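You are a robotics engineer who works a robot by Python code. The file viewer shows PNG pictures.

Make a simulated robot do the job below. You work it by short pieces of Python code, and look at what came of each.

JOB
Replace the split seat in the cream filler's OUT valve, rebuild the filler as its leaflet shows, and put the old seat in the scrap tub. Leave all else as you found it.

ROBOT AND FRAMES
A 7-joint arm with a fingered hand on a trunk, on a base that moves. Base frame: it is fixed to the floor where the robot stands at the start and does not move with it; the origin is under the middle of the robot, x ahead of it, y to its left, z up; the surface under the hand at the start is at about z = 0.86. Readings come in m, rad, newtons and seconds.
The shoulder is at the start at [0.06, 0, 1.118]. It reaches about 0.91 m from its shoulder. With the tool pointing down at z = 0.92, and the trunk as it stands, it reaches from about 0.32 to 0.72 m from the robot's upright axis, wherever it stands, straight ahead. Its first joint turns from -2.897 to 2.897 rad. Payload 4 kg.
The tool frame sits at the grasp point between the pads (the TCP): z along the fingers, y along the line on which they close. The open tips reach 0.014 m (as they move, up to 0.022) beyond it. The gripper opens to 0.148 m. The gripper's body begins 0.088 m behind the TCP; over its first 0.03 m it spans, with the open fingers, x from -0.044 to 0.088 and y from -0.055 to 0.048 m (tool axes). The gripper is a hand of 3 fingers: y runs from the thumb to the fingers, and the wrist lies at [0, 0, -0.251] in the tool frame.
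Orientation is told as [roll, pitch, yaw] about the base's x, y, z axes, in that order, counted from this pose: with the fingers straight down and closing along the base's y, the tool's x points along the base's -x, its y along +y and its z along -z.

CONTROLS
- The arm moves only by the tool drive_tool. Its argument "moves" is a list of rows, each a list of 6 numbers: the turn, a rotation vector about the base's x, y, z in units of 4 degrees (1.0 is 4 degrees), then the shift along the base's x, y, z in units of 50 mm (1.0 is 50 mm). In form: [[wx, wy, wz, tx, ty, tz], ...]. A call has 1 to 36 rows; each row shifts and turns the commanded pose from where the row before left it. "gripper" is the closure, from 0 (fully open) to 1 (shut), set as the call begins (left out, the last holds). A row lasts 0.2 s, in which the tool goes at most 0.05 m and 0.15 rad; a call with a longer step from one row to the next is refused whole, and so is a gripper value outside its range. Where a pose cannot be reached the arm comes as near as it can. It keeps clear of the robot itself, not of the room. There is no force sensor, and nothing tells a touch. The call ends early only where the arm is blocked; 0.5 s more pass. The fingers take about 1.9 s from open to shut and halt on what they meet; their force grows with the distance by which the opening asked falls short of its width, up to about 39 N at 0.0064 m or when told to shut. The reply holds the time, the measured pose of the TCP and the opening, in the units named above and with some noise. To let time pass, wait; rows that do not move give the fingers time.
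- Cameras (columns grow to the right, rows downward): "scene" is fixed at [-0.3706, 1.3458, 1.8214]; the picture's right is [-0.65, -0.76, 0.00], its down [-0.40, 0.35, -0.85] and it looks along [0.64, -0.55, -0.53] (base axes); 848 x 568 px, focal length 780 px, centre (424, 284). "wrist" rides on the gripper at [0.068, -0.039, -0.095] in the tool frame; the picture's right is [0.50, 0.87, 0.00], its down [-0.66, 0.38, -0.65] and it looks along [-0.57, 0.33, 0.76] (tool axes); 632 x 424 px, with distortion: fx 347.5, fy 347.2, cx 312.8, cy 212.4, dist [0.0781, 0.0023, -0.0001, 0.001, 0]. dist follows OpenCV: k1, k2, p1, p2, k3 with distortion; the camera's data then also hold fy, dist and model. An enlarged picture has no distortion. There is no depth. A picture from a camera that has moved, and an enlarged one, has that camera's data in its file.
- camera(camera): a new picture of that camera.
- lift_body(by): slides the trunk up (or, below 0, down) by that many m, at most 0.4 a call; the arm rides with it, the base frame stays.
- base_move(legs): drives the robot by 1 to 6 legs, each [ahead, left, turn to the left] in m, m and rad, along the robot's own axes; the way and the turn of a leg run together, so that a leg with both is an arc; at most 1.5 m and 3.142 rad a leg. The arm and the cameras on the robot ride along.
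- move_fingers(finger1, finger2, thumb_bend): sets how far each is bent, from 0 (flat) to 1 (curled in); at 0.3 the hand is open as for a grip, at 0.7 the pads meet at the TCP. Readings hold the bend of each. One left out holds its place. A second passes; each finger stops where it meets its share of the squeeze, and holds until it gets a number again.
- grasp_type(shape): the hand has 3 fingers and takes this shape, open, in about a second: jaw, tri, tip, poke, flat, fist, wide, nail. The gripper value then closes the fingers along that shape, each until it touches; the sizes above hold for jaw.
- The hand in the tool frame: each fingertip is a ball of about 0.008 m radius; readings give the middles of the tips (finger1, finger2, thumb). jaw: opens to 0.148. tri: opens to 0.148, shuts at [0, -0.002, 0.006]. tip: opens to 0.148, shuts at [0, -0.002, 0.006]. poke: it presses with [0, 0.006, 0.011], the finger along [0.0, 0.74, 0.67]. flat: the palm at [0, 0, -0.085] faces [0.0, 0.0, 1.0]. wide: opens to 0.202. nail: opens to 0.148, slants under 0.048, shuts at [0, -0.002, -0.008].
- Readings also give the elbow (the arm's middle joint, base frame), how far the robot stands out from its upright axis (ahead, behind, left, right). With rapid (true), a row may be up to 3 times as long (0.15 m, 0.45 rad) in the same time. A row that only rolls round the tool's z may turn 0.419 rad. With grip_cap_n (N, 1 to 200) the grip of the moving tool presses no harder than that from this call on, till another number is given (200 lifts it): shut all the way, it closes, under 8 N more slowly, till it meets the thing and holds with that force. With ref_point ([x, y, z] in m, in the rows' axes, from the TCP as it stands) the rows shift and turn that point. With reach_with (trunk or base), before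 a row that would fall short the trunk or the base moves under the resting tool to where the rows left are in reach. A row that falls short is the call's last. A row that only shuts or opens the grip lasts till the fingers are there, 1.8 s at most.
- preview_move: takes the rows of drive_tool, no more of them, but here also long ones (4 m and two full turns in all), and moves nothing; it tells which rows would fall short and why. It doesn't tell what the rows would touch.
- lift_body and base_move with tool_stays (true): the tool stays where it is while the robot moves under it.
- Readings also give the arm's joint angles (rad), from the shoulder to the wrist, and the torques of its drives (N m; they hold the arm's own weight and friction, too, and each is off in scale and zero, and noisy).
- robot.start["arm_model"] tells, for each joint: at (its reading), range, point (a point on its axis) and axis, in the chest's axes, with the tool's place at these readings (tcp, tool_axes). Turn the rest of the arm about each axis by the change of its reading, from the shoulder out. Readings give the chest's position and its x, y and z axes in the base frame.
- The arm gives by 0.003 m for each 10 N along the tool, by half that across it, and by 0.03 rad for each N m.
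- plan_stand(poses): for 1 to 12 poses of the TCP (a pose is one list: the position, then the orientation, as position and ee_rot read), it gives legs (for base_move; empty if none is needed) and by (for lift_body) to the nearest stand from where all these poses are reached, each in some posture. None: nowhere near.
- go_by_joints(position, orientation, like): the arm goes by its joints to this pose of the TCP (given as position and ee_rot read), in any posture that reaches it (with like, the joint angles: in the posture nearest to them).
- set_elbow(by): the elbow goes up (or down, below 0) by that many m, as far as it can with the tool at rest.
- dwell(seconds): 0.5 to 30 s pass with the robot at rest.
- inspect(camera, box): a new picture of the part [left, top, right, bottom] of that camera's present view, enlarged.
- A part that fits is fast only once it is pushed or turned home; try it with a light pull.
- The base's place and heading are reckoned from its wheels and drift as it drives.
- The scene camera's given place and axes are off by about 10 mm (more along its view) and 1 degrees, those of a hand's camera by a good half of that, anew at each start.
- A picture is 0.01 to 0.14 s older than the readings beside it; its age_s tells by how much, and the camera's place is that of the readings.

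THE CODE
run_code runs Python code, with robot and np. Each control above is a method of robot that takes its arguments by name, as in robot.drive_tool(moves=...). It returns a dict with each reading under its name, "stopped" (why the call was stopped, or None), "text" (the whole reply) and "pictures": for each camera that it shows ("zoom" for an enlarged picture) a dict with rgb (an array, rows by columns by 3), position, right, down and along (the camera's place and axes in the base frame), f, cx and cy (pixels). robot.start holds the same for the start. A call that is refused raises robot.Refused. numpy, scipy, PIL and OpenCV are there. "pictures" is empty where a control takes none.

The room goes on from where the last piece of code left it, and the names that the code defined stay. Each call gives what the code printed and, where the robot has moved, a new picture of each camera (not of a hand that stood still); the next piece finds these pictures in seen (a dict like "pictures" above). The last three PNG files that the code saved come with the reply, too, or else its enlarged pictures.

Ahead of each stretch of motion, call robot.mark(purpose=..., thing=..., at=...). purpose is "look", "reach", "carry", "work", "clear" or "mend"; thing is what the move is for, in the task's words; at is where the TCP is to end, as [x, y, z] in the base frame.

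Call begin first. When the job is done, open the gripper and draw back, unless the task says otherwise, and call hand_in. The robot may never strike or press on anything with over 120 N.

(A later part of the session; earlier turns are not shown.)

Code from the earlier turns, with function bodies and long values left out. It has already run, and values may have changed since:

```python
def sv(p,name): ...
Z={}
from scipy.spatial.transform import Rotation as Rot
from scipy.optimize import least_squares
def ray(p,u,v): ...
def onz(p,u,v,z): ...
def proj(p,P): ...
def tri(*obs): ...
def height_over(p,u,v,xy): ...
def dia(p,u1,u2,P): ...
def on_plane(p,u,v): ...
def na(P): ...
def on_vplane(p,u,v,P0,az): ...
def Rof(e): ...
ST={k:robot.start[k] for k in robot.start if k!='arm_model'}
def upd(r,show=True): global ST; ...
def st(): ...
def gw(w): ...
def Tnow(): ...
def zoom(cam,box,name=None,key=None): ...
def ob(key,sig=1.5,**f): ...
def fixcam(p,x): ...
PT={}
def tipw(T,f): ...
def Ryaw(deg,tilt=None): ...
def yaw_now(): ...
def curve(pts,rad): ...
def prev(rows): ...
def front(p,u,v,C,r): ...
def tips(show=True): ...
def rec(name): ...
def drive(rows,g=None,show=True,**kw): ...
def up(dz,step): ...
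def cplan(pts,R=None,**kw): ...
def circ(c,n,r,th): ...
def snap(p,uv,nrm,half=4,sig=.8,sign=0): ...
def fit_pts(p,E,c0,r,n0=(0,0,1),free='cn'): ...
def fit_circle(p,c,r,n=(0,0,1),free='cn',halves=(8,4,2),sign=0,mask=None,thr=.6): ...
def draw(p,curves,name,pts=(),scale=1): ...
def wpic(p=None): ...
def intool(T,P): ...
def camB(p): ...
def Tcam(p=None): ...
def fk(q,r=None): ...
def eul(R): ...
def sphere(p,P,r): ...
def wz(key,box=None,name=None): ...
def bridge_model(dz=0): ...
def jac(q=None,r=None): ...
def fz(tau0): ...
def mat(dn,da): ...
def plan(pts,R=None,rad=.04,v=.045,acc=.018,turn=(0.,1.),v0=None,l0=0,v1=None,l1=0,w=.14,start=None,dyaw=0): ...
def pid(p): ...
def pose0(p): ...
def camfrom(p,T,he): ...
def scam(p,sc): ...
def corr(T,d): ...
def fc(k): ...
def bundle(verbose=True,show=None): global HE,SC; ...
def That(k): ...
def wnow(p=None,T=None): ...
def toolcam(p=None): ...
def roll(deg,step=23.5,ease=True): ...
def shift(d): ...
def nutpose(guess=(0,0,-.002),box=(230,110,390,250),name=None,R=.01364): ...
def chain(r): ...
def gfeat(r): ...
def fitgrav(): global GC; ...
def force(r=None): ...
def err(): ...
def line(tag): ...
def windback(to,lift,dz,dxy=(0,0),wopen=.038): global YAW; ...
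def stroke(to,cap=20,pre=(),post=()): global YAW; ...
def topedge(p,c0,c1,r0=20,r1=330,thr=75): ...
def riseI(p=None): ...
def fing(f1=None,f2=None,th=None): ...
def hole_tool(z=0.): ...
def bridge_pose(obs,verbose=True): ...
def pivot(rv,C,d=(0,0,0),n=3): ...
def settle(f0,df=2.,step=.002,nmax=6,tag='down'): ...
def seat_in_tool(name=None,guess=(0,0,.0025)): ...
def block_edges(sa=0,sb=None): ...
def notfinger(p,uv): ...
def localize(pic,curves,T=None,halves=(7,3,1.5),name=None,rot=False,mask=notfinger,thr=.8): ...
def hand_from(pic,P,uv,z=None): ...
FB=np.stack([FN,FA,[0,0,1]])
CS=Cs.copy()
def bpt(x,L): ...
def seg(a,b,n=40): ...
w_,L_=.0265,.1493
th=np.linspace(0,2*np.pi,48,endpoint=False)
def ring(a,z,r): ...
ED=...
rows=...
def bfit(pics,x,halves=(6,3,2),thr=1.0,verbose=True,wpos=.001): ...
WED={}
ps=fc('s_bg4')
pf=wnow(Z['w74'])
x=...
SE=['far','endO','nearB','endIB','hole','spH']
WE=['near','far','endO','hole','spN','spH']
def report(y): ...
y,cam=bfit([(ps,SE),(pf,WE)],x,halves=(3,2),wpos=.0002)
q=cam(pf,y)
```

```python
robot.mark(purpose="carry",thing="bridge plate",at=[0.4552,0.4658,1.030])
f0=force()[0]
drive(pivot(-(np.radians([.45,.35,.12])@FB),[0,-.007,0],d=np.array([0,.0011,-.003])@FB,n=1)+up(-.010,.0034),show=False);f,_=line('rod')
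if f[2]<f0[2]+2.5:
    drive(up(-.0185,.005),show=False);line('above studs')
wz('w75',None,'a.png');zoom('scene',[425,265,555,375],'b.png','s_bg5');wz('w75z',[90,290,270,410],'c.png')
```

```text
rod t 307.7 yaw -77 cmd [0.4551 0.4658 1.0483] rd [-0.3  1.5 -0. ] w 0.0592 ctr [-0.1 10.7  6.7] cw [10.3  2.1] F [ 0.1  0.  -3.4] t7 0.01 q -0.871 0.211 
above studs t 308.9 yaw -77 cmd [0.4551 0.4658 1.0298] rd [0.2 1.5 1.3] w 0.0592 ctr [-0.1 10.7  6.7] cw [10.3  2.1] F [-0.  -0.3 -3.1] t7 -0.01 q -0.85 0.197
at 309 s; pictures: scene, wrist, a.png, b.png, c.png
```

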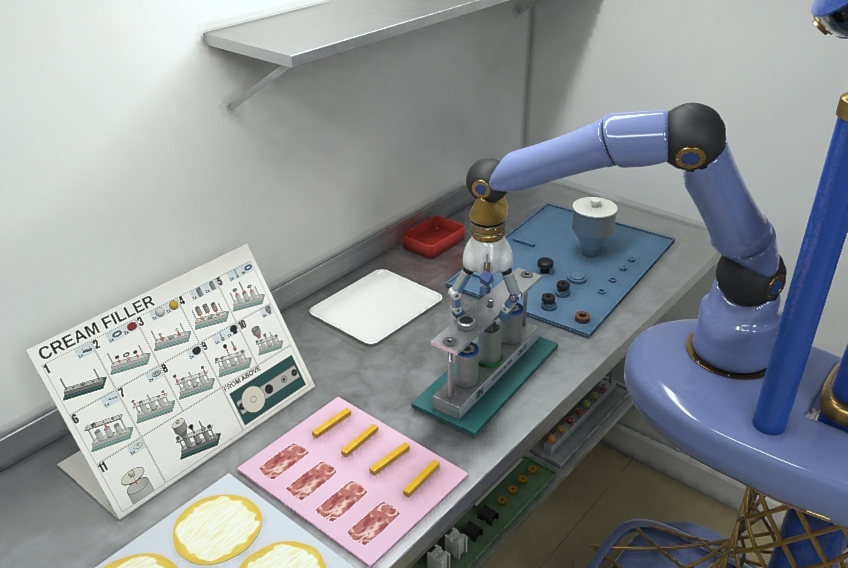

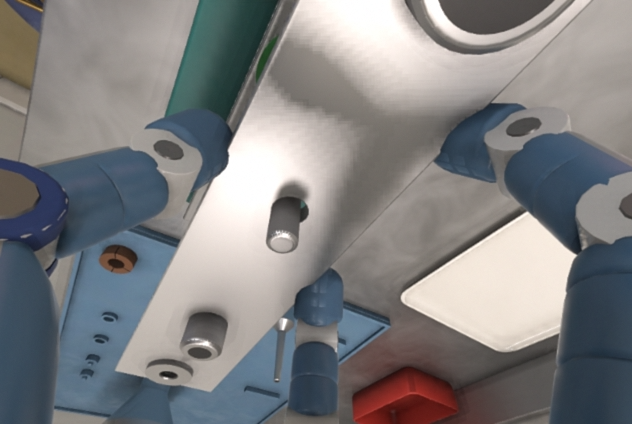

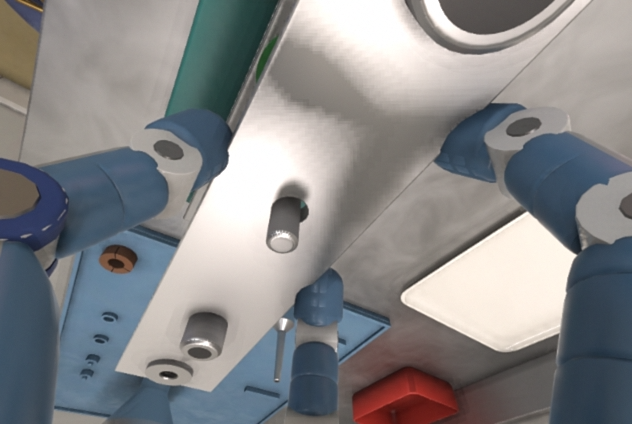

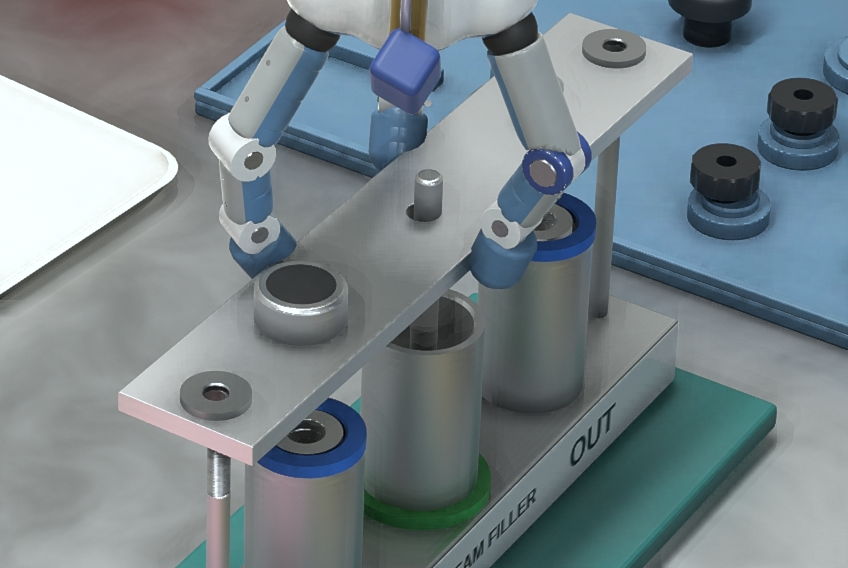

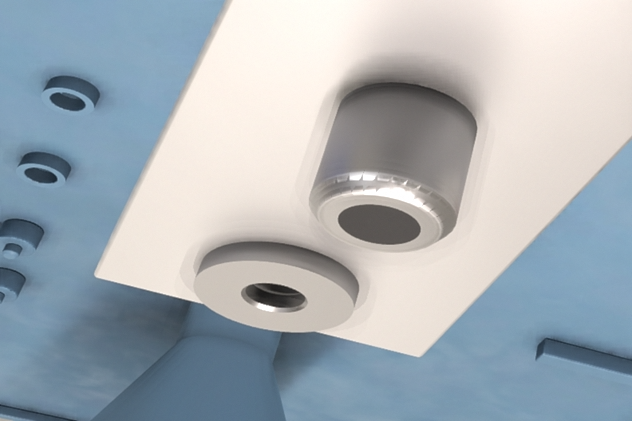

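```python
ps=fc('s_bg5');pf=wnow(Z['w75']);pz=wnow(Z['w75z'])
x=bridge_pose([('bIF',ps,119,393),('bIN',ps,252,447),('bON',ps,693,54.5),('bOF',ps,570,13),('bON',pz,95,274.5),('bOF',pz,420,357),('hole',pf,289.5,210),('spigN',pz,379,224)])
SE2=['far','endO','nearB','endIB','spH'];WE2=['near','far','endO','spN','spH']
y,cam=bfit([(ps,SE2),(pf,WE2)],x,halves=(3,2),wpos=.0002);report(y)
q=cam(pf,y)
draw(pf,[bpt(y[:6],ED[k]) for k in WE]+[seg(PT['baseIN'],PT['baseON'],200)],'b.png',pts=[PT[k] for k in ['pin1','pin2','ring1','ring2','bar2f','rod']]+[[.638,.219,.954],[.450,.178,.881]],scale=2)
print('rod top: wrist',FB@(onz(pf,283,242.5,1.0456)-PT['rod'])*1e3,'scene',FB@(onz(ps,429.5,175,1.0456)-PT['rod'])*1e3)
Rx=Rot.from_rotvec(y[3:6]).as_matrix()
def onplate(p,u,v,h):
    o,d=ray(p,u,v);c=bpt(y[:6],[0,0,h])[0];n=Rx[:,2];W=o+d*((c-o)@n)/(d@n);return (FB@(Rx.T@(W-c))*1e3).round(1)
print('washer I',onplate(ps,216,392,.003),'washer O',onplate(ps,614.5,45,.003),onplate(cam(pz,y),274,297,.003))
zoom('scene',[432,320,482,365],'a.png','s_e1');zoom('scene',[500,260,550,305],'c.png','s_e2')
```

```text
shift n,a,z mm [ 1.2  2.7 39.8] turn about n,a,z deg [ 0.09  0.09 -0.35] res [-0.1 -0.1  0.   0.3 -0.4 -0.6 -0.4 -0.1 -0.1 -0.7 -0.6 -1.   0.   0.4 -0.6  0.3]
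shift n,a,z [ 3.8 -1.6 37. ] turn n,a,z [ 0.    0.01 -0.46] cam [ 2.5 -5.7 -2.7] [ 0.39 -0.09  0.04]
   ['s:far 113 0.0', 's:endO 40 0.0', 's:nearB 107 -0.0', 's:endIB 40 0.1', 's:spH 48 0.8', 'w:near 80 -0.2', 'w:far 91 0.1', 'w:endO 40 -0.0', 'w:spN 48 -0.2', 'w:spH 4 2.3']
   OUT hole underside - pin top (n,a,z) mm [ 2.7 -1.8  4.5]
   rod hole underside - pin top (n,a,z) mm [  3.2  -1.5 -25.9]
   IN hole underside - pin top (n,a,z) mm [ 4.9 -1.9  4.5]
rod top: wrist [-0.1534  2.5769  0.    ] scene [-0.0536  0.8555  0.    ]
washer I [ -2.5 134.7  -0. ] washer O [  -1.9 -133.4    0. ] [  -1.4 -133.6   -0. ]
at 309 s; pictures: b.png, a.png, c.png
```

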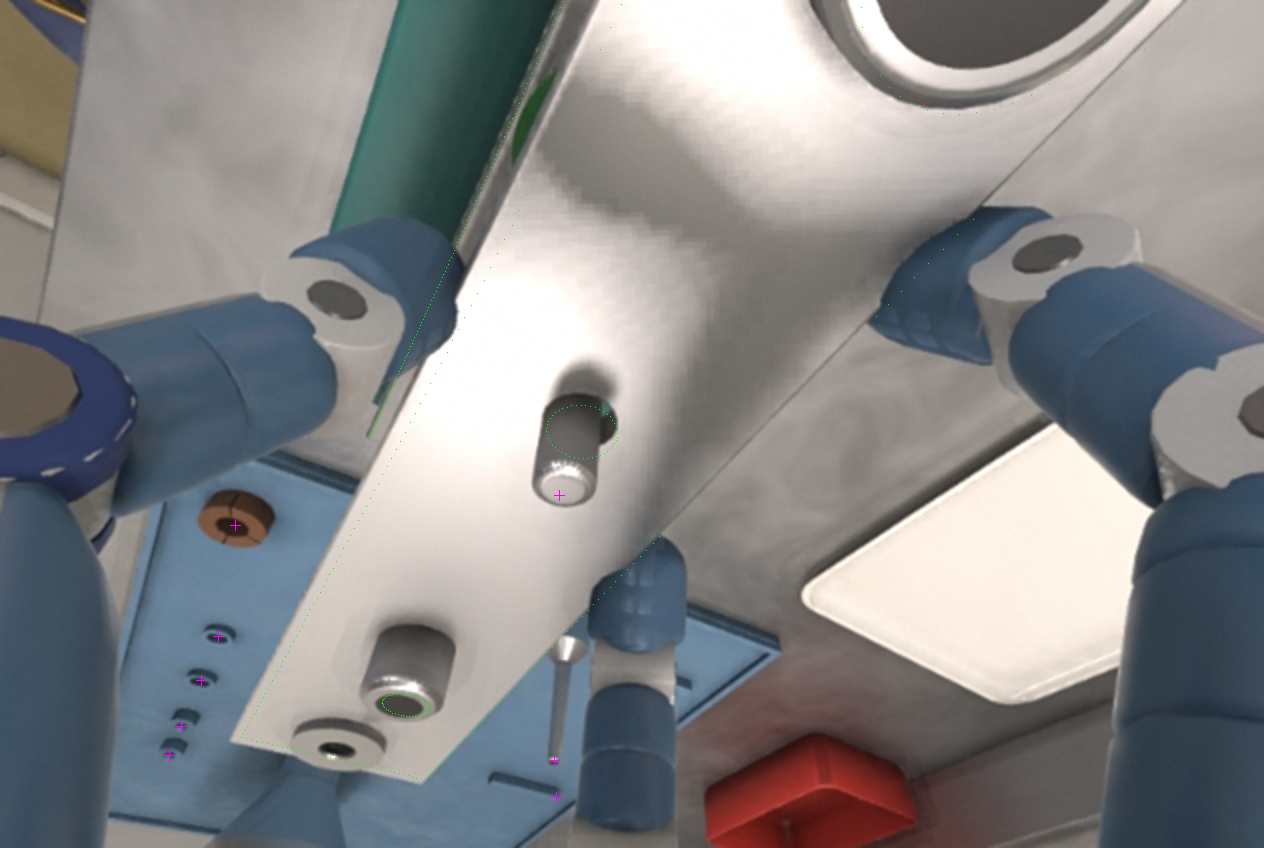

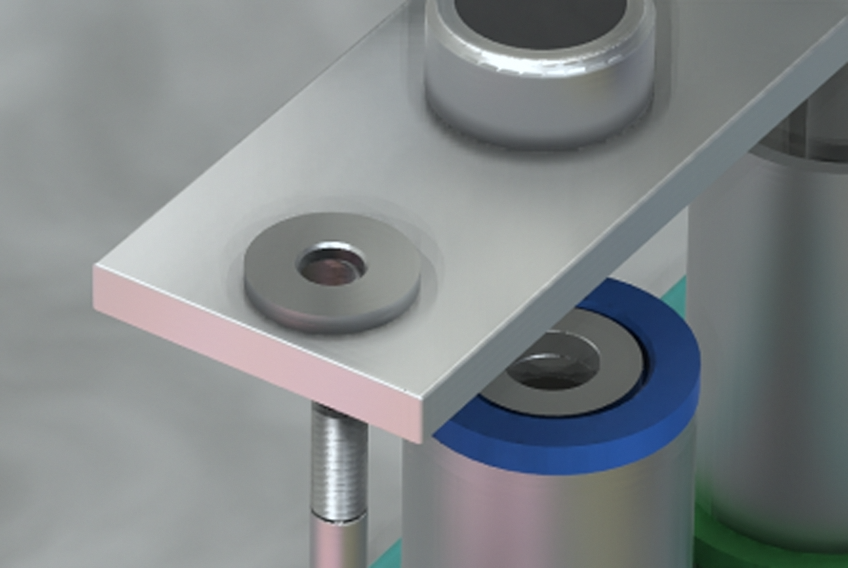

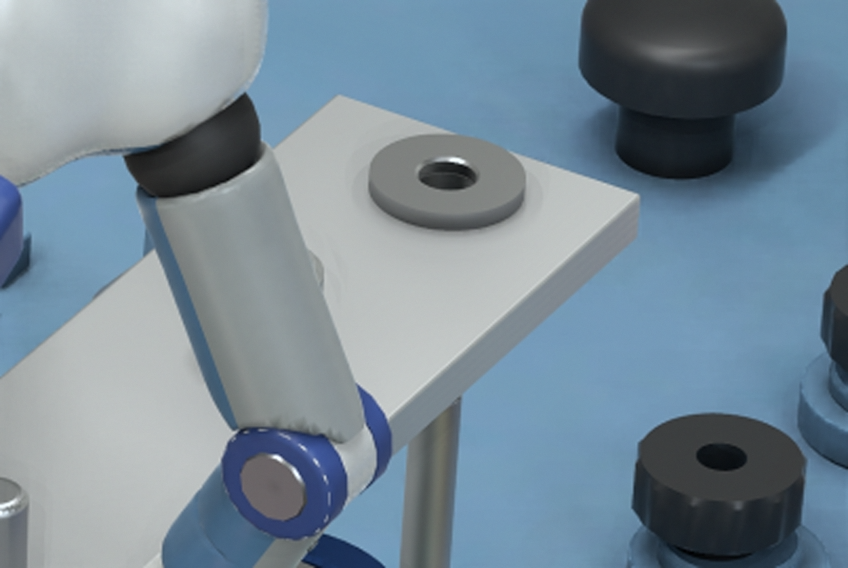

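```python
wz('w75r',[230,170,350,270],'a.png');zoom('scene',[476,284,506,306],'b.png','s_r')
pr=wnow(Z['w75r']);psr=fc('s_r');pe1=fc('s_e1');pe2=fc('s_e2')
```

```text
at 309 s; pictures: a.png, b.png
```

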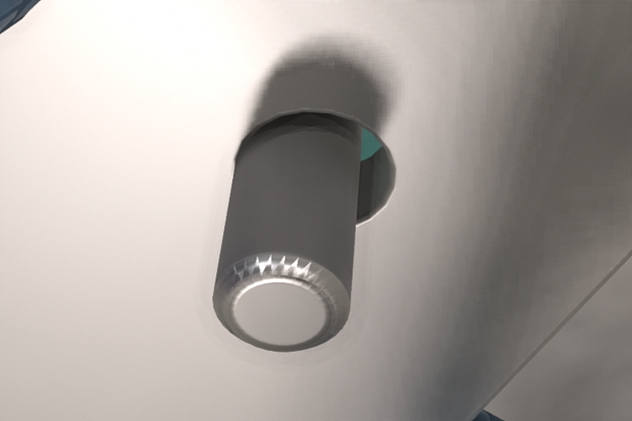

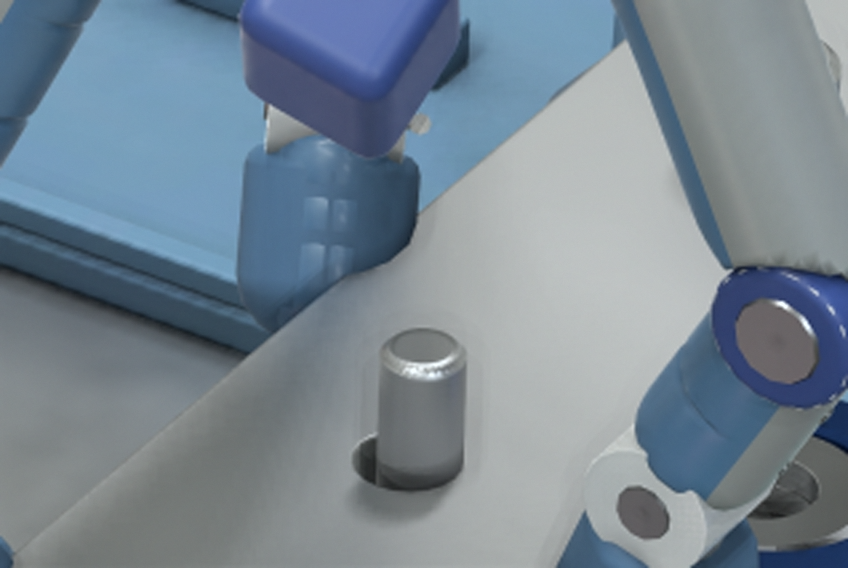

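```python
rodW=onz(psr,423,346,1.0456);print('rod',FB@(rodW-CS)*1e3, 'before', FB@(onz(fc('s_tube3'),232,72.5,1.0456)-CS)*1e3)
holeN=FB@(rodW-CS)+[.0012,.0008,0]
corn=[([w_,L_,0],pe1,93,264),([-w_,L_,0],pe1,421.5,398),([w_,L_,-.008],pe1,92.5,308),([-w_,L_,-.008],pe1,421,444),([w_,-L_,0],pe2,338,95.5),([-w_,-L_,0],pe2,640,196),([-w_,-L_,-.008],pe2,638,235)]
def res(x):
    h=FB@(bpt(x,[0,0,0])[0]-CS)
    return np.concatenate([(proj(p,bpt(x,L))[0]-[u,v])/1.5 for L,p,u,v in corn]+[(h-holeN)[:2]/2e-4,(FB@x[3:]-np.radians([.09,.09,0]))[:2]/np.radians(.15)])
s=least_squares(res,x,x_scale=.01);xb=s.x;print(FB@xb[:3]*1e3,np.degrees(FB@xb[3:]),s.fun.round(1));report(xb)
y=np.r_[xb,np.zeros(6)];Rx=Rot.from_rotvec(y[3:6]).as_matrix()
for h in (.0028,.003,.0032):
    print('washer I',onplate(pe1,332,262.5,h),'washer O',onplate(pe2,447.5,174,h))
print('studs by the scene',FB@(onz(fc('s_bg4'),218.7,485,1.0152)-CS)*1e3,FB@(onz(fc('s_tubeO'),518,4,1.0152)-CS)*1e3)
```

```text
rod [ 0.7468  0.8773 54.9   ] before [ 0.0407  0.6442 54.9   ]
[ 1.793   1.6145 39.3496] [ 0.1359  0.1146 -0.4227] [ 0.8 -1.  -1.1 -0.9  1.4  1.5 -1.2  0.6  0.5 -0.9 -0.2 -1.5 -1.2  2.1 -0.8 -0.3  0.3  0.2]
   OUT hole underside - pin top (n,a,z) mm [0.8 1.4 6.5]
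   rod hole underside - pin top (n,a,z) mm [  1.2   1.7 -23.6]
   IN hole underside - pin top (n,a,z) mm [2.9 1.3 7.2]
washer I [ -2.2 134.1  -0. ] washer O [  -1.5 -133.6    0. ]
washer I [ -2.3 134.4   0. ] washer O [  -1.7 -133.3    0. ]
washer I [ -2.5 134.6  -0. ] washer O [  -1.8 -133.     0. ]
studs by the scene [  0.3207 134.4086  24.5   ] [   0.4957 -135.0969   24.5   ]
at 309 s; pictures: none, as the robot has not moved
```

```python
drive(pivot(np.radians([-.05,-.05,.43])@FB,[0,-.007,0],d=np.array([-.0007,-.0018,-.0045])@FB,n=2),show=False);line('align')
zoom('scene',[432,320,482,365],'a.png','s_e1');zoom('scene',[500,260,550,305],'c.png','s_e2');wz('w75r',[230,170,350,290],'b.png');zoom('scene',[476,284,506,306],None,'s_r')
```

```text
align t 309.7 yaw -77 cmd [0.4548 0.4639 1.0253] rd [-1.3  1.6  1.9] w 0.0592 ctr [-0.1 10.7  6.7] cw [10.3  2.2] F [-0.2 -0.4 -2.2] t7 -0.03 q -0.845 0.187
at 310 s; pictures: scene, wrist, a.png, c.png, b.png
```

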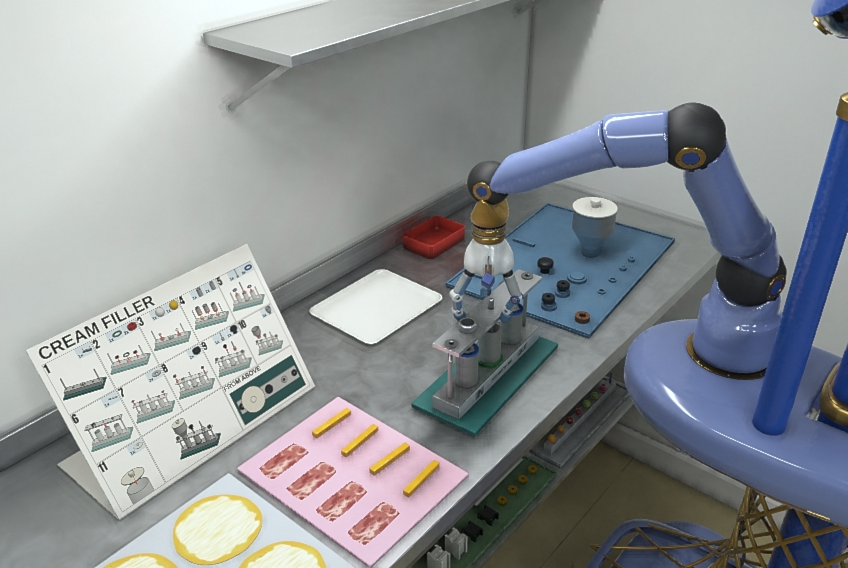

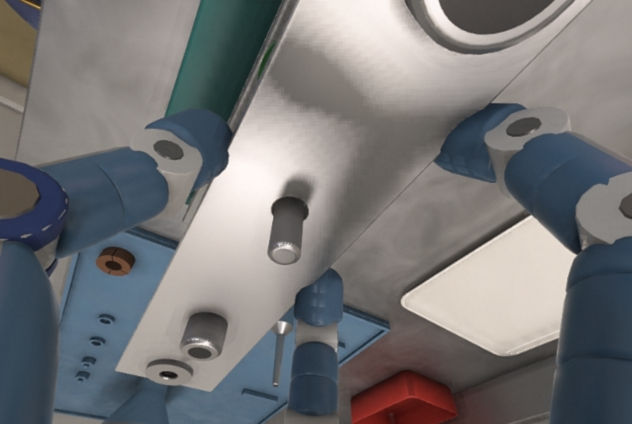

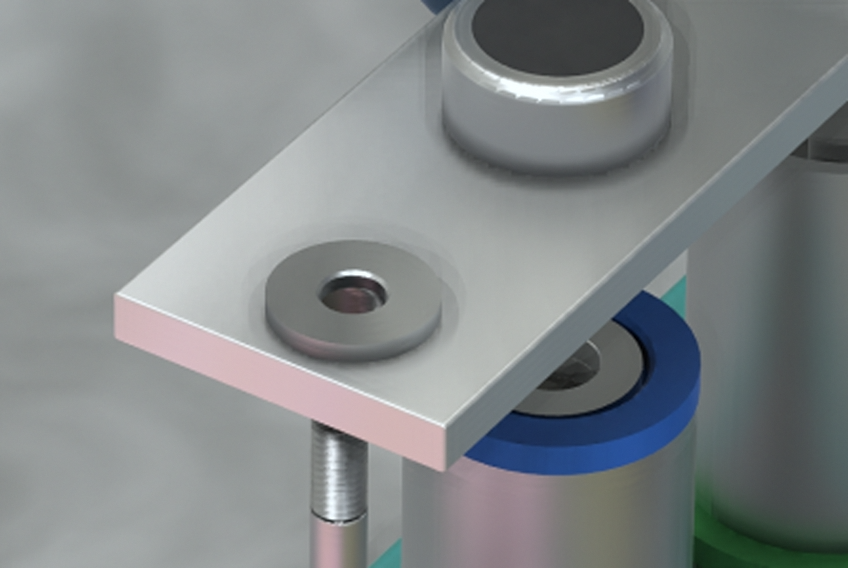

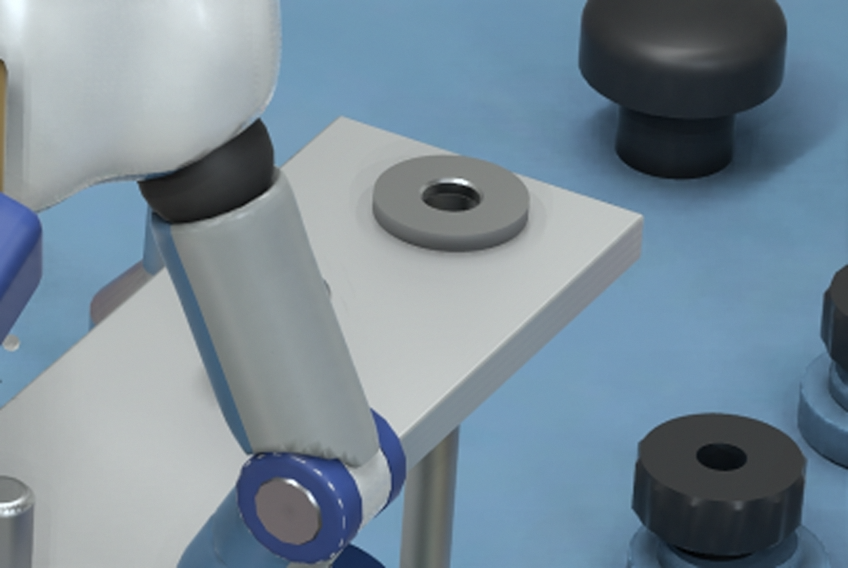

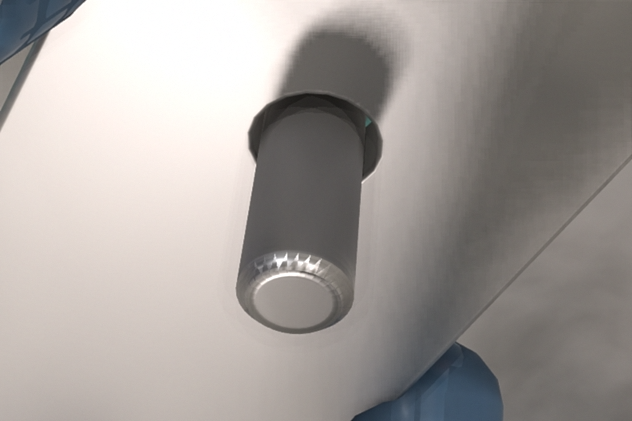

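```python
pe1=fc('s_e1');pe2=fc('s_e2');psr=fc('s_r');pr=wnow(Z['w75r'])
c,n_,r_,e=fit_circle(psr,rodW.copy(),.0035,free='r',halves=(6,3));print(c,r_,e);rodW=c
ch,_,rh,e=fit_circle(pr,onz(pr,316,140,1.026),.00645,free='r',halves=(6,3),mask=lambda u,v:v<165 );print('hole',ch,rh,e)
cr=onz(pr,294,301,1.0456);print('hole-rod by wrist',FB@(ch-cr)*1e3)
holeN=FB@(rodW-CS)+[.0004,.0001,0]
corn=[([w_,L_,0],pe1,115,292),([-w_,L_,0],pe1,444.5,425.5),([w_,L_,-.008],pe1,114,336),([-w_,L_,-.008],pe1,444,472),([w_,-L_,0],pe2,342,116),([-w_,-L_,0],pe2,643,216),([-w_,-L_,-.008],pe2,641,256)]
s=least_squares(res,xb,x_scale=.01);xb=s.x;print(FB@xb[:3]*1e3,np.degrees(FB@xb[3:]),s.fun.round(1));report(xb)
y=np.r_[xb,np.zeros(6)];Rx=Rot.from_rotvec(y[3:6]).as_matrix()
print('washer I',onplate(pe1,353.5,290.5,.003),'washer O',onplate(pe2,451.5,194,.003))
```

```text
[0.4551 0.458  1.0456] 0.0036992709545794074 9.079425616246033e-05
hole [0.4544 0.4588 1.026 ] 0.006450541833546558 5.0555877981979525e-05
hole-rod by wrist [ -0.0203   0.6403 -19.6   ]
[ 0.5041  0.049  34.8025] [0.1329 0.0458 0.0678] [ 0.4 -0.7 -1.  -0.9  1.3  1.6 -1.2  0.1 -0.3 -0.5  0.2 -1.2 -0.9  1.6 -1.2 -0.6  0.3 -0.3]
   OUT hole underside - pin top (n,a,z) mm [ 0.7 -0.2  2. ]
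   rod hole underside - pin top (n,a,z) mm [ -0.1   0.1 -28.1]
   IN hole underside - pin top (n,a,z) mm [ 0.4 -0.3  2.6]
washer I [ -2.4 134.4   0. ] washer O [  -1.5 -133.5    0. ]
at 310 s; pictures: none, as the robot has not moved
```

```python
robot.mark(purpose="carry",thing="bridge plate",at=[0.456,0.464,1.009])
f0=force()[0]
drive(up(-.006,.003)+shift(np.array([.0008,0,-.002])@FB),show=False);f,_=line('studs in')
if f[2]<0:
    drive(shift(np.array([.0004,0,-.002])@FB)+up(-.006,.002),show=False);line('washers')
zoom('scene',[432,325,482,370],'a.png','s_e1');zoom('scene',[500,260,550,305],'c.png','s_e2');wz('w76z',[90,290,270,410],'b.png')
```

```text
studs in t 310.7 yaw -77 cmd [0.4556 0.4641 1.0173] rd [-1.4  0.4 -0.6] w 0.0591 ctr [-0.1 10.7  6.7] cw [10.3  2.2] F [-0.1 -1.3 -3.9] t7 -0.05 q -0.836 0.18 
washers t 311.8 yaw -77 cmd [0.456  0.4642 1.0093] rd [-0.9  1.1  0.6] w 0.0591 ctr [-0.1 10.7  6.7] cw [10.3  2.2] F [-0.6 -0.3 -2.6] t7 -0.03 q -0.859 0.155
at 312 s; pictures: scene, wrist, a.png, c.png, b.png
```

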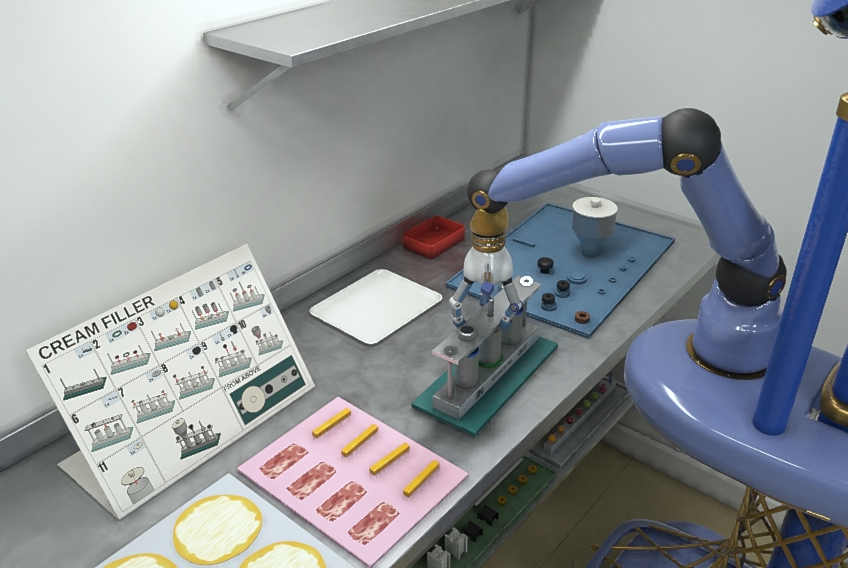

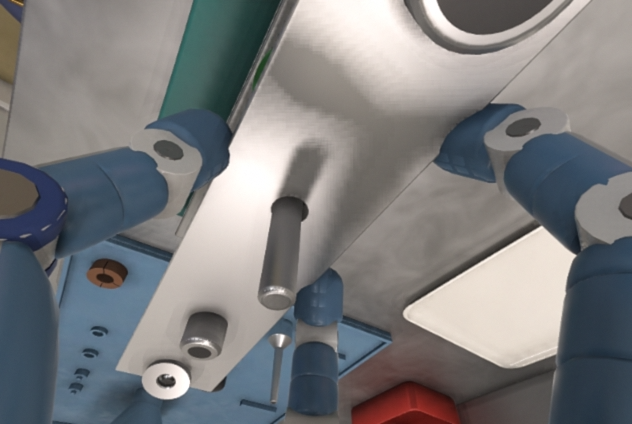

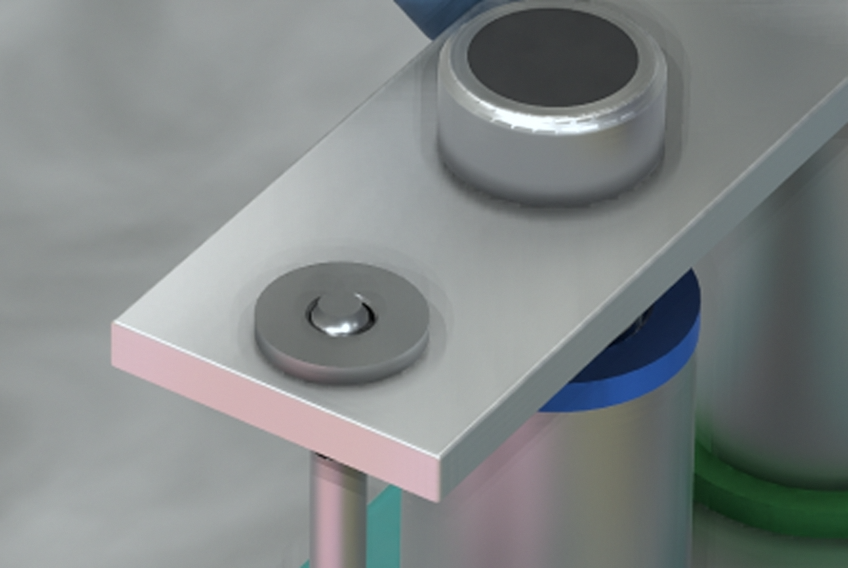

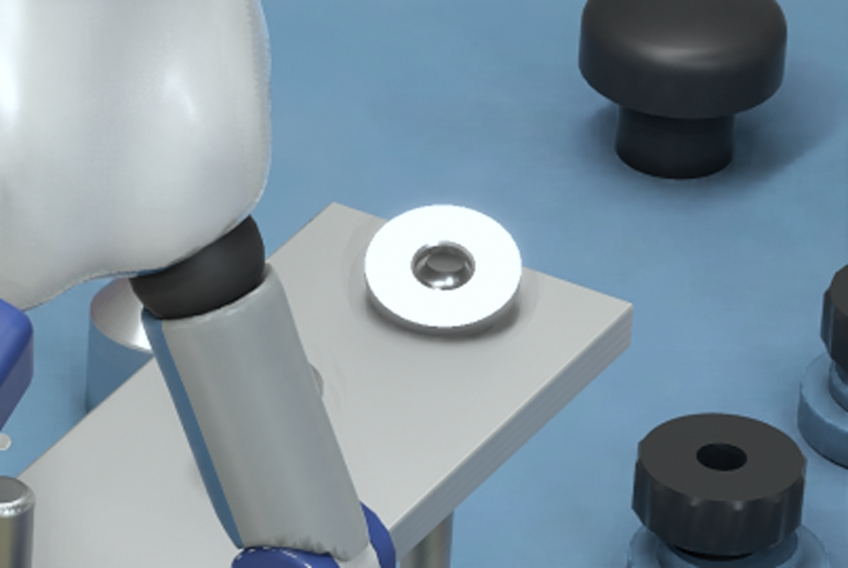

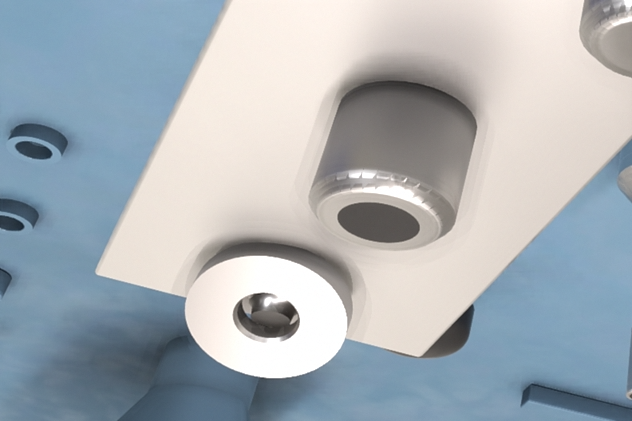

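```python
robot.mark(purpose="mend",thing="OUT washer on the bridge plate",at=[0.4562,0.4626,1.0093])
drive(shift(np.array([-.0002,-.0017,0])@FB),show=False);line('ease')
zoom('scene',[432,325,482,370],'a.png','s_e1');zoom('scene',[510,268,545,296],'c.png','s_e2');wz('w76z',[120,340,220,410],'b.png')
```

```text
ease t 312.9 yaw -77 cmd [0.4562 0.4625 1.0093] rd [-0.5 -0.3  1.1] w 0.0591 ctr [-0.1 10.7  6.7] cw [10.3  2.2] F [-0.5  2.9 -3.9] t7 -0.04 q -0.86 0.152
at 313 s; pictures: scene, wrist, a.png, c.png, b.png
```

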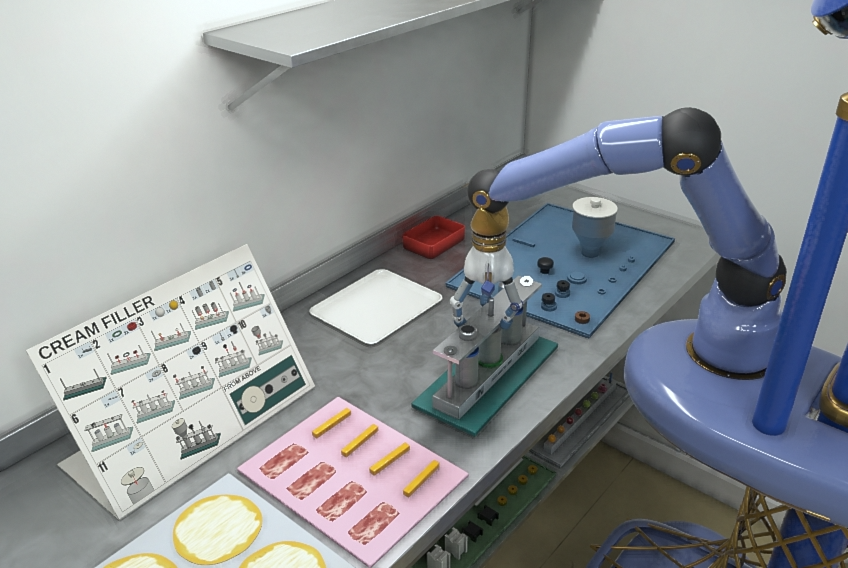

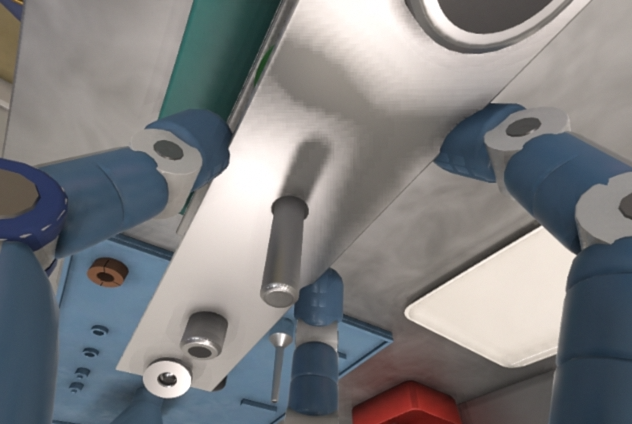

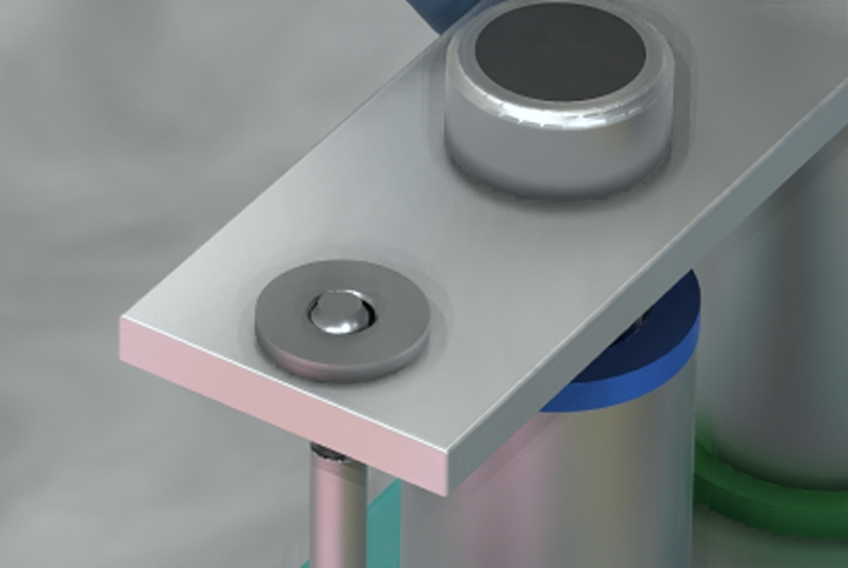

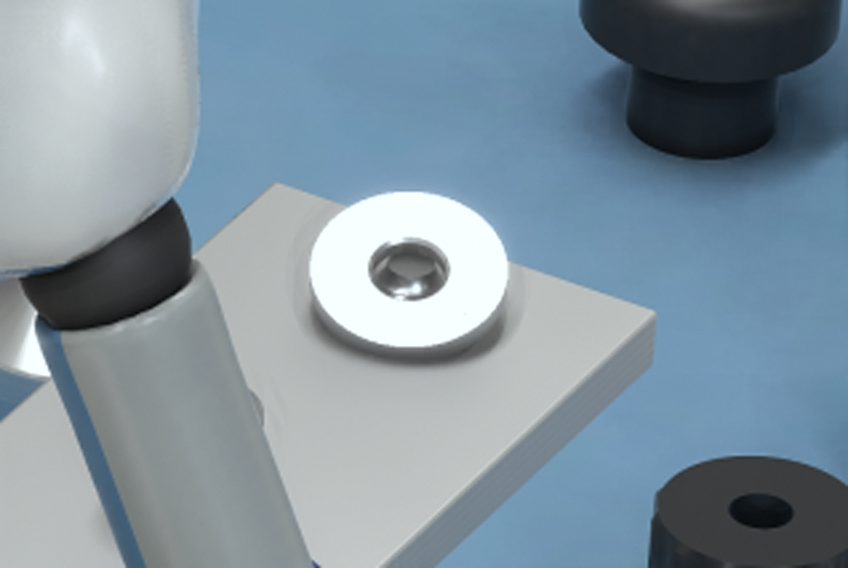

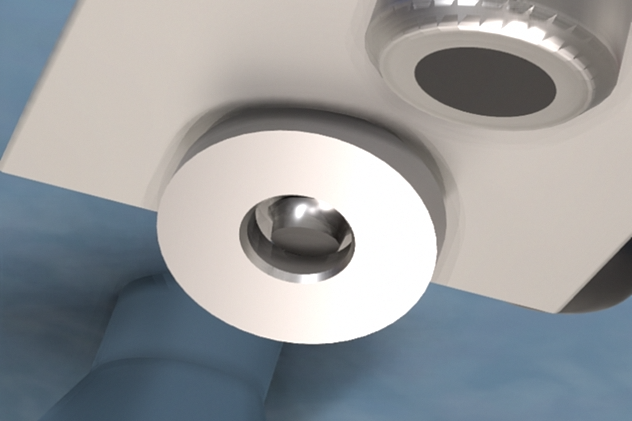

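```python
pe2=fc('s_e2');pz=wnow(Z['w76z'])
c0=PT['studO']+[0,0,.001];n0=np.array([-.0,0,1])+.4*np.array([-.6,.7,0])
cw_,nw_,r_,e=fit_circle(pe2,onz(pe2,409,269,1.016),.01225,n=n0,free='n',halves=(14,8,4,2));print(FB@(cw_-PT['studO'])*1e3,FB@nw_,np.degrees(np.arccos(nw_[2])),e)
cz,nz,r_,e=fit_circle(pz,onz(pz,297,237,1.016),.01225,n=nw_,free='cn',halves=(20,10,5,2));print(FB@(cz-PT['studO'])*1e3,FB@nz,np.degrees(np.arccos(nz[2])),e)
print('stud top in scene',FB@(onz(pe2,409,264,1.0152)-PT['studO'])*1e3, 'in wrist',FB@(onz(pz,305,244,1.0152)-PT['studO'])*1e3)
print('plate corners',FB@(onz(pe2,276,182,1.009)-CS)*1e3,FB@(onz(pe2,656,312,1.009)-CS)*1e3)
def tri(a,b):
    (o1,d1),(o2,d2)=a,b;t=np.linalg.lstsq(np.stack([d1,-d2],1),o2-o1,rcond=None)[0];return o1+t[0]*d1,o2+t[1]*d2
for nm,a,b in [('washer',(409,269),(297,237)),('bOF',(276,182),(557,313)),('bON',(656,312),(0,172)),('stud',(409,264),(305,244))]:
    A_,B_=tri(ray(pe2,*a),ray(pz,*b));print(nm,FB@(A_-PT['studO'])*1e3,FB@(B_-PT['studO'])*1e3)
draw(pe2,[circ(cw_,nw_,.01225,th),circ(cw_,nw_,.0046,th),circ(cw_-.003*nw_,nw_,.01225,th),circ(PT['studO'],[0,0,1],.00275,th)],'a.png',scale=2)
```

```text
[-0.9318  2.1367  0.8002] [-0.122   0.2997  0.9462] 18.876815030991704 0.00011359764922423339
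[-0.6298 -3.6392 -0.8278] [-0.1365  0.3285  0.9346] 20.835909997201654 8.482291463188414e-06
stud top in scene [0.1241 0.0038 0.0002] in wrist [-0.0403 -2.1839  0.0002]
plate corners [  27.6659 -150.9348   18.3   ] [ -25.7032 -150.3378   18.3   ]
washer [-1.807   3.7192  1.8641] [-1.7106  3.6816  1.9894]
bOF [ 26.5951 -14.5447  -4.7126] [ 26.743  -14.5625  -4.5738]
bON [-26.1562 -15.035   -5.4578] [-25.7937 -15.2684  -4.8646]
stud [-0.8557  1.9348  1.333 ] [-0.619   1.8459  1.6356]
at 313 s; pictures: a.png
```

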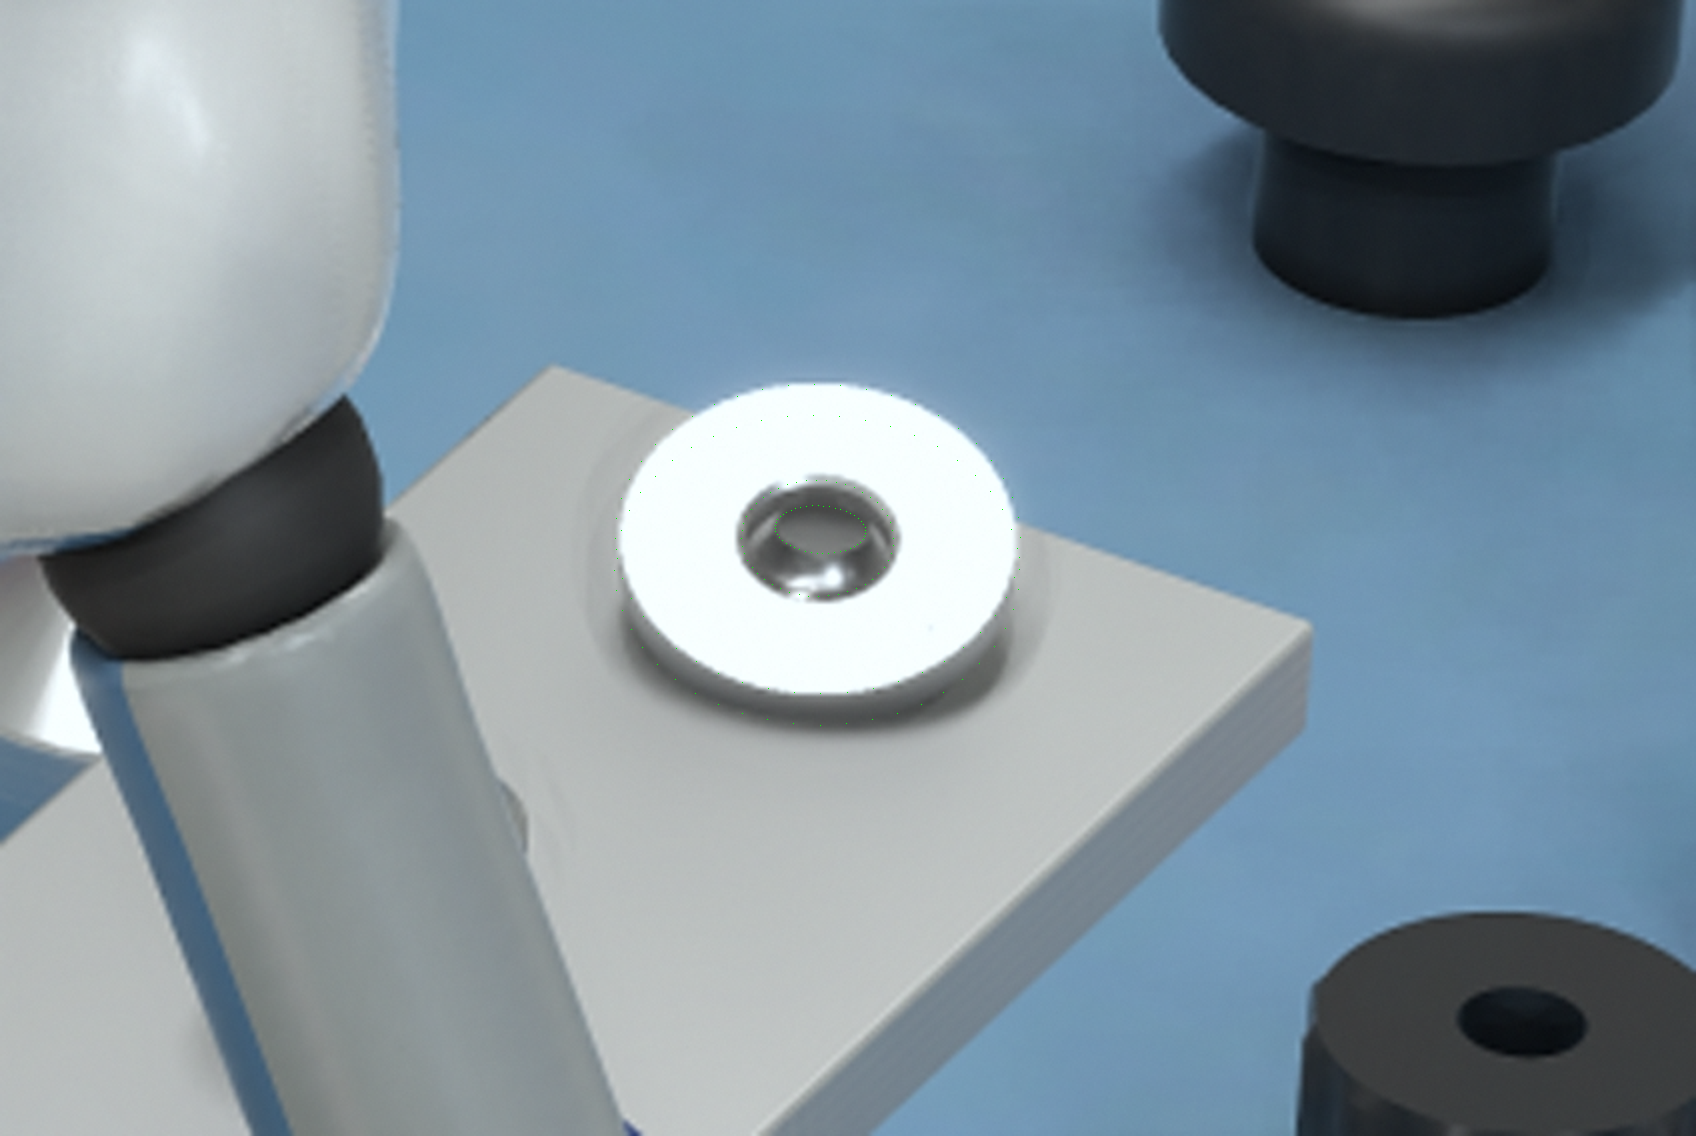

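```python
robot.mark(purpose="carry",thing="bridge plate",at=[0.4558,0.4632,0.9905])
drive(shift(np.array([-.0002,.0007,-.002])@FB)+up(-.0165,.0033),show=False);line('down')
zoom('scene',[432,330,482,375],'a.png','s_e1');zoom('scene',[505,268,550,304],'c.png','s_e2');wz('w76z',[80,310,240,424],'b.png')
```

```text
down t 314.3 yaw -77 cmd [0.4558 0.4631 0.9908] rd [-1.3 -0.9  8.1] w 0.0594 ctr [-0.1 10.7  6.7] cw [10.3  2.2] F [-2.6  1.6 14.2] t7 -0.02 q -0.841 0.141
at 314 s; pictures: scene, wrist, a.png, c.png, b.png
```

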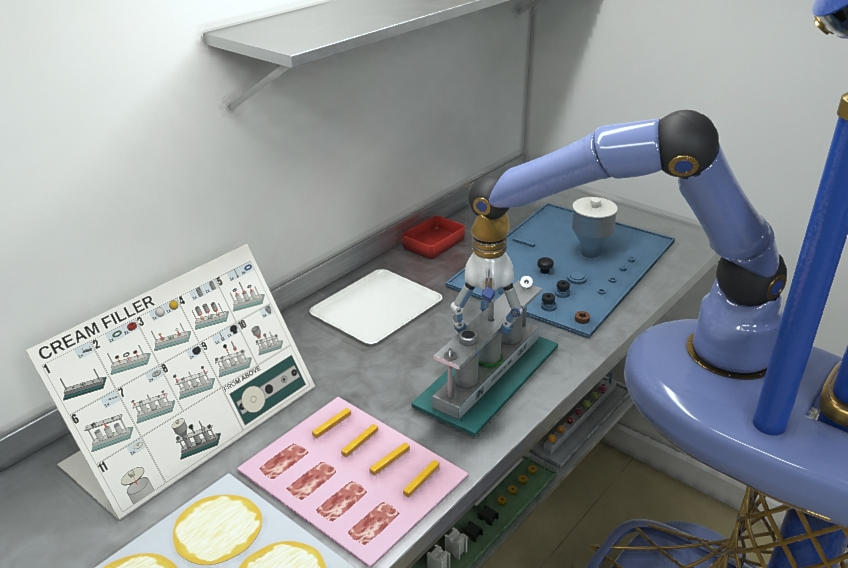

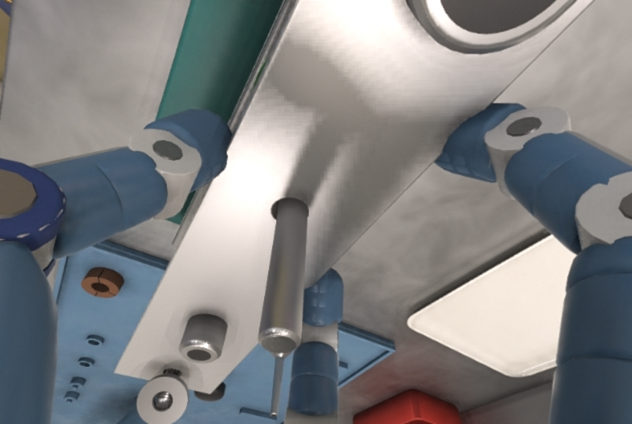

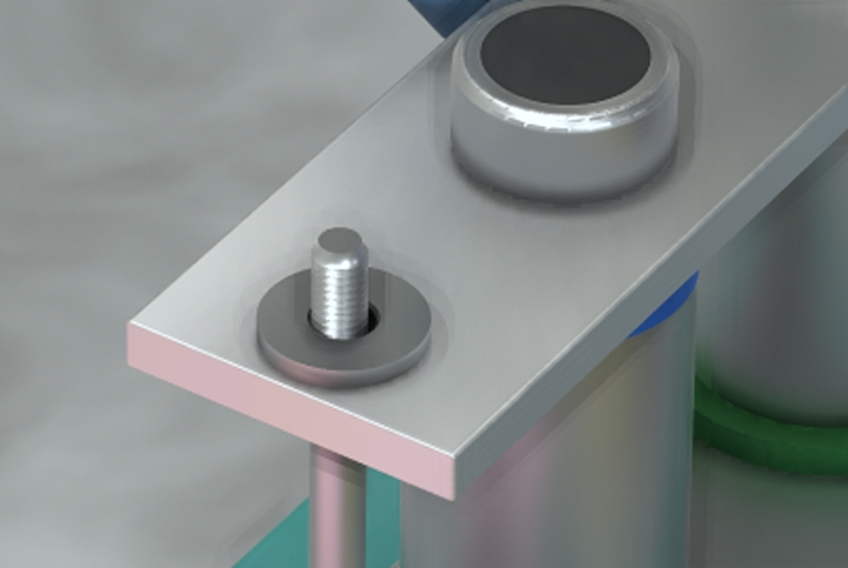

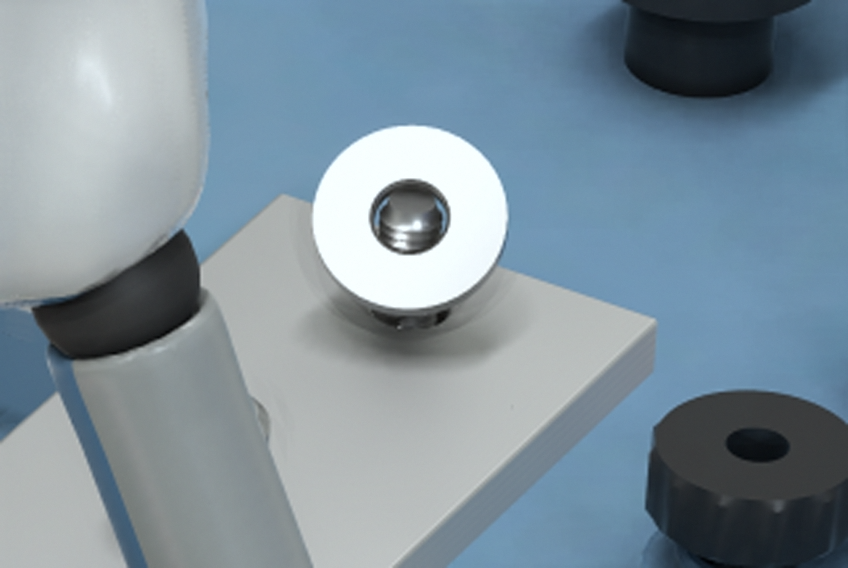

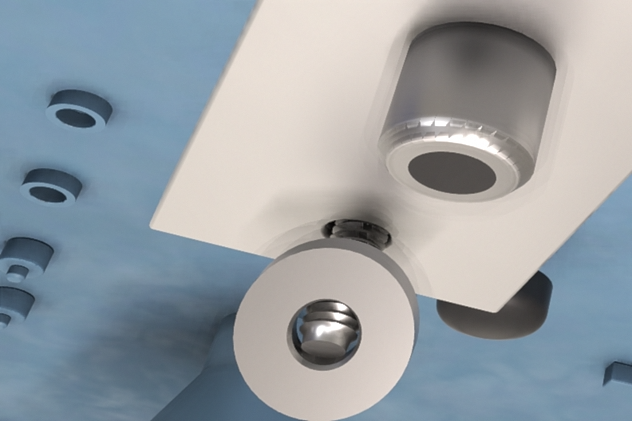

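```python
pe1=fc('s_e1');pe2=fc('s_e2');pz=wnow(Z['w76z'])
holeN=np.array([-.0007,-.0005,0])
corn=[([w_,L_,0],pe1,128,321),([-w_,L_,0],pe1,455,456),([w_,L_,-.008],pe1,127,364),([-w_,L_,-.008],pe1,454.5,501),([w_,-L_,0],pe2,283,194),([-w_,-L_,0],pe2,657,321),([-w_,-L_,-.008],pe2,655,370)]
s=least_squares(res,xb,x_scale=.01);xb=s.x;print(FB@xb[:3]*1e3,np.degrees(FB@xb[3:]),s.fun.round(1));report(xb)
zoom('scene',[440,290,550,385],'a.png','s_e3')
zoom('scene',[70,380,190,470],'b.png','s_leaf6')
wz('w77',[130,40,400,260],'c.png')
```

```text
[-0.9852 -0.6342  8.8965] [0.0628 0.0739 0.0924] [ 0.5 -0.8 -1.2 -1.   1.4  1.5 -1.3  0.3  0.2 -0.5  0.2 -1.6 -1.4  1.9 -1.4 -0.7 -0.2 -0.1]
   OUT hole underside - pin top (n,a,z) mm [ -0.7  -0.9 -23.8]
   rod hole underside - pin top (n,a,z) mm [ -1.6  -0.6 -54. ]
   IN hole underside - pin top (n,a,z) mm [ -1.1  -1.  -23.5]
at 314 s; pictures: a.png, b.png, c.png
```

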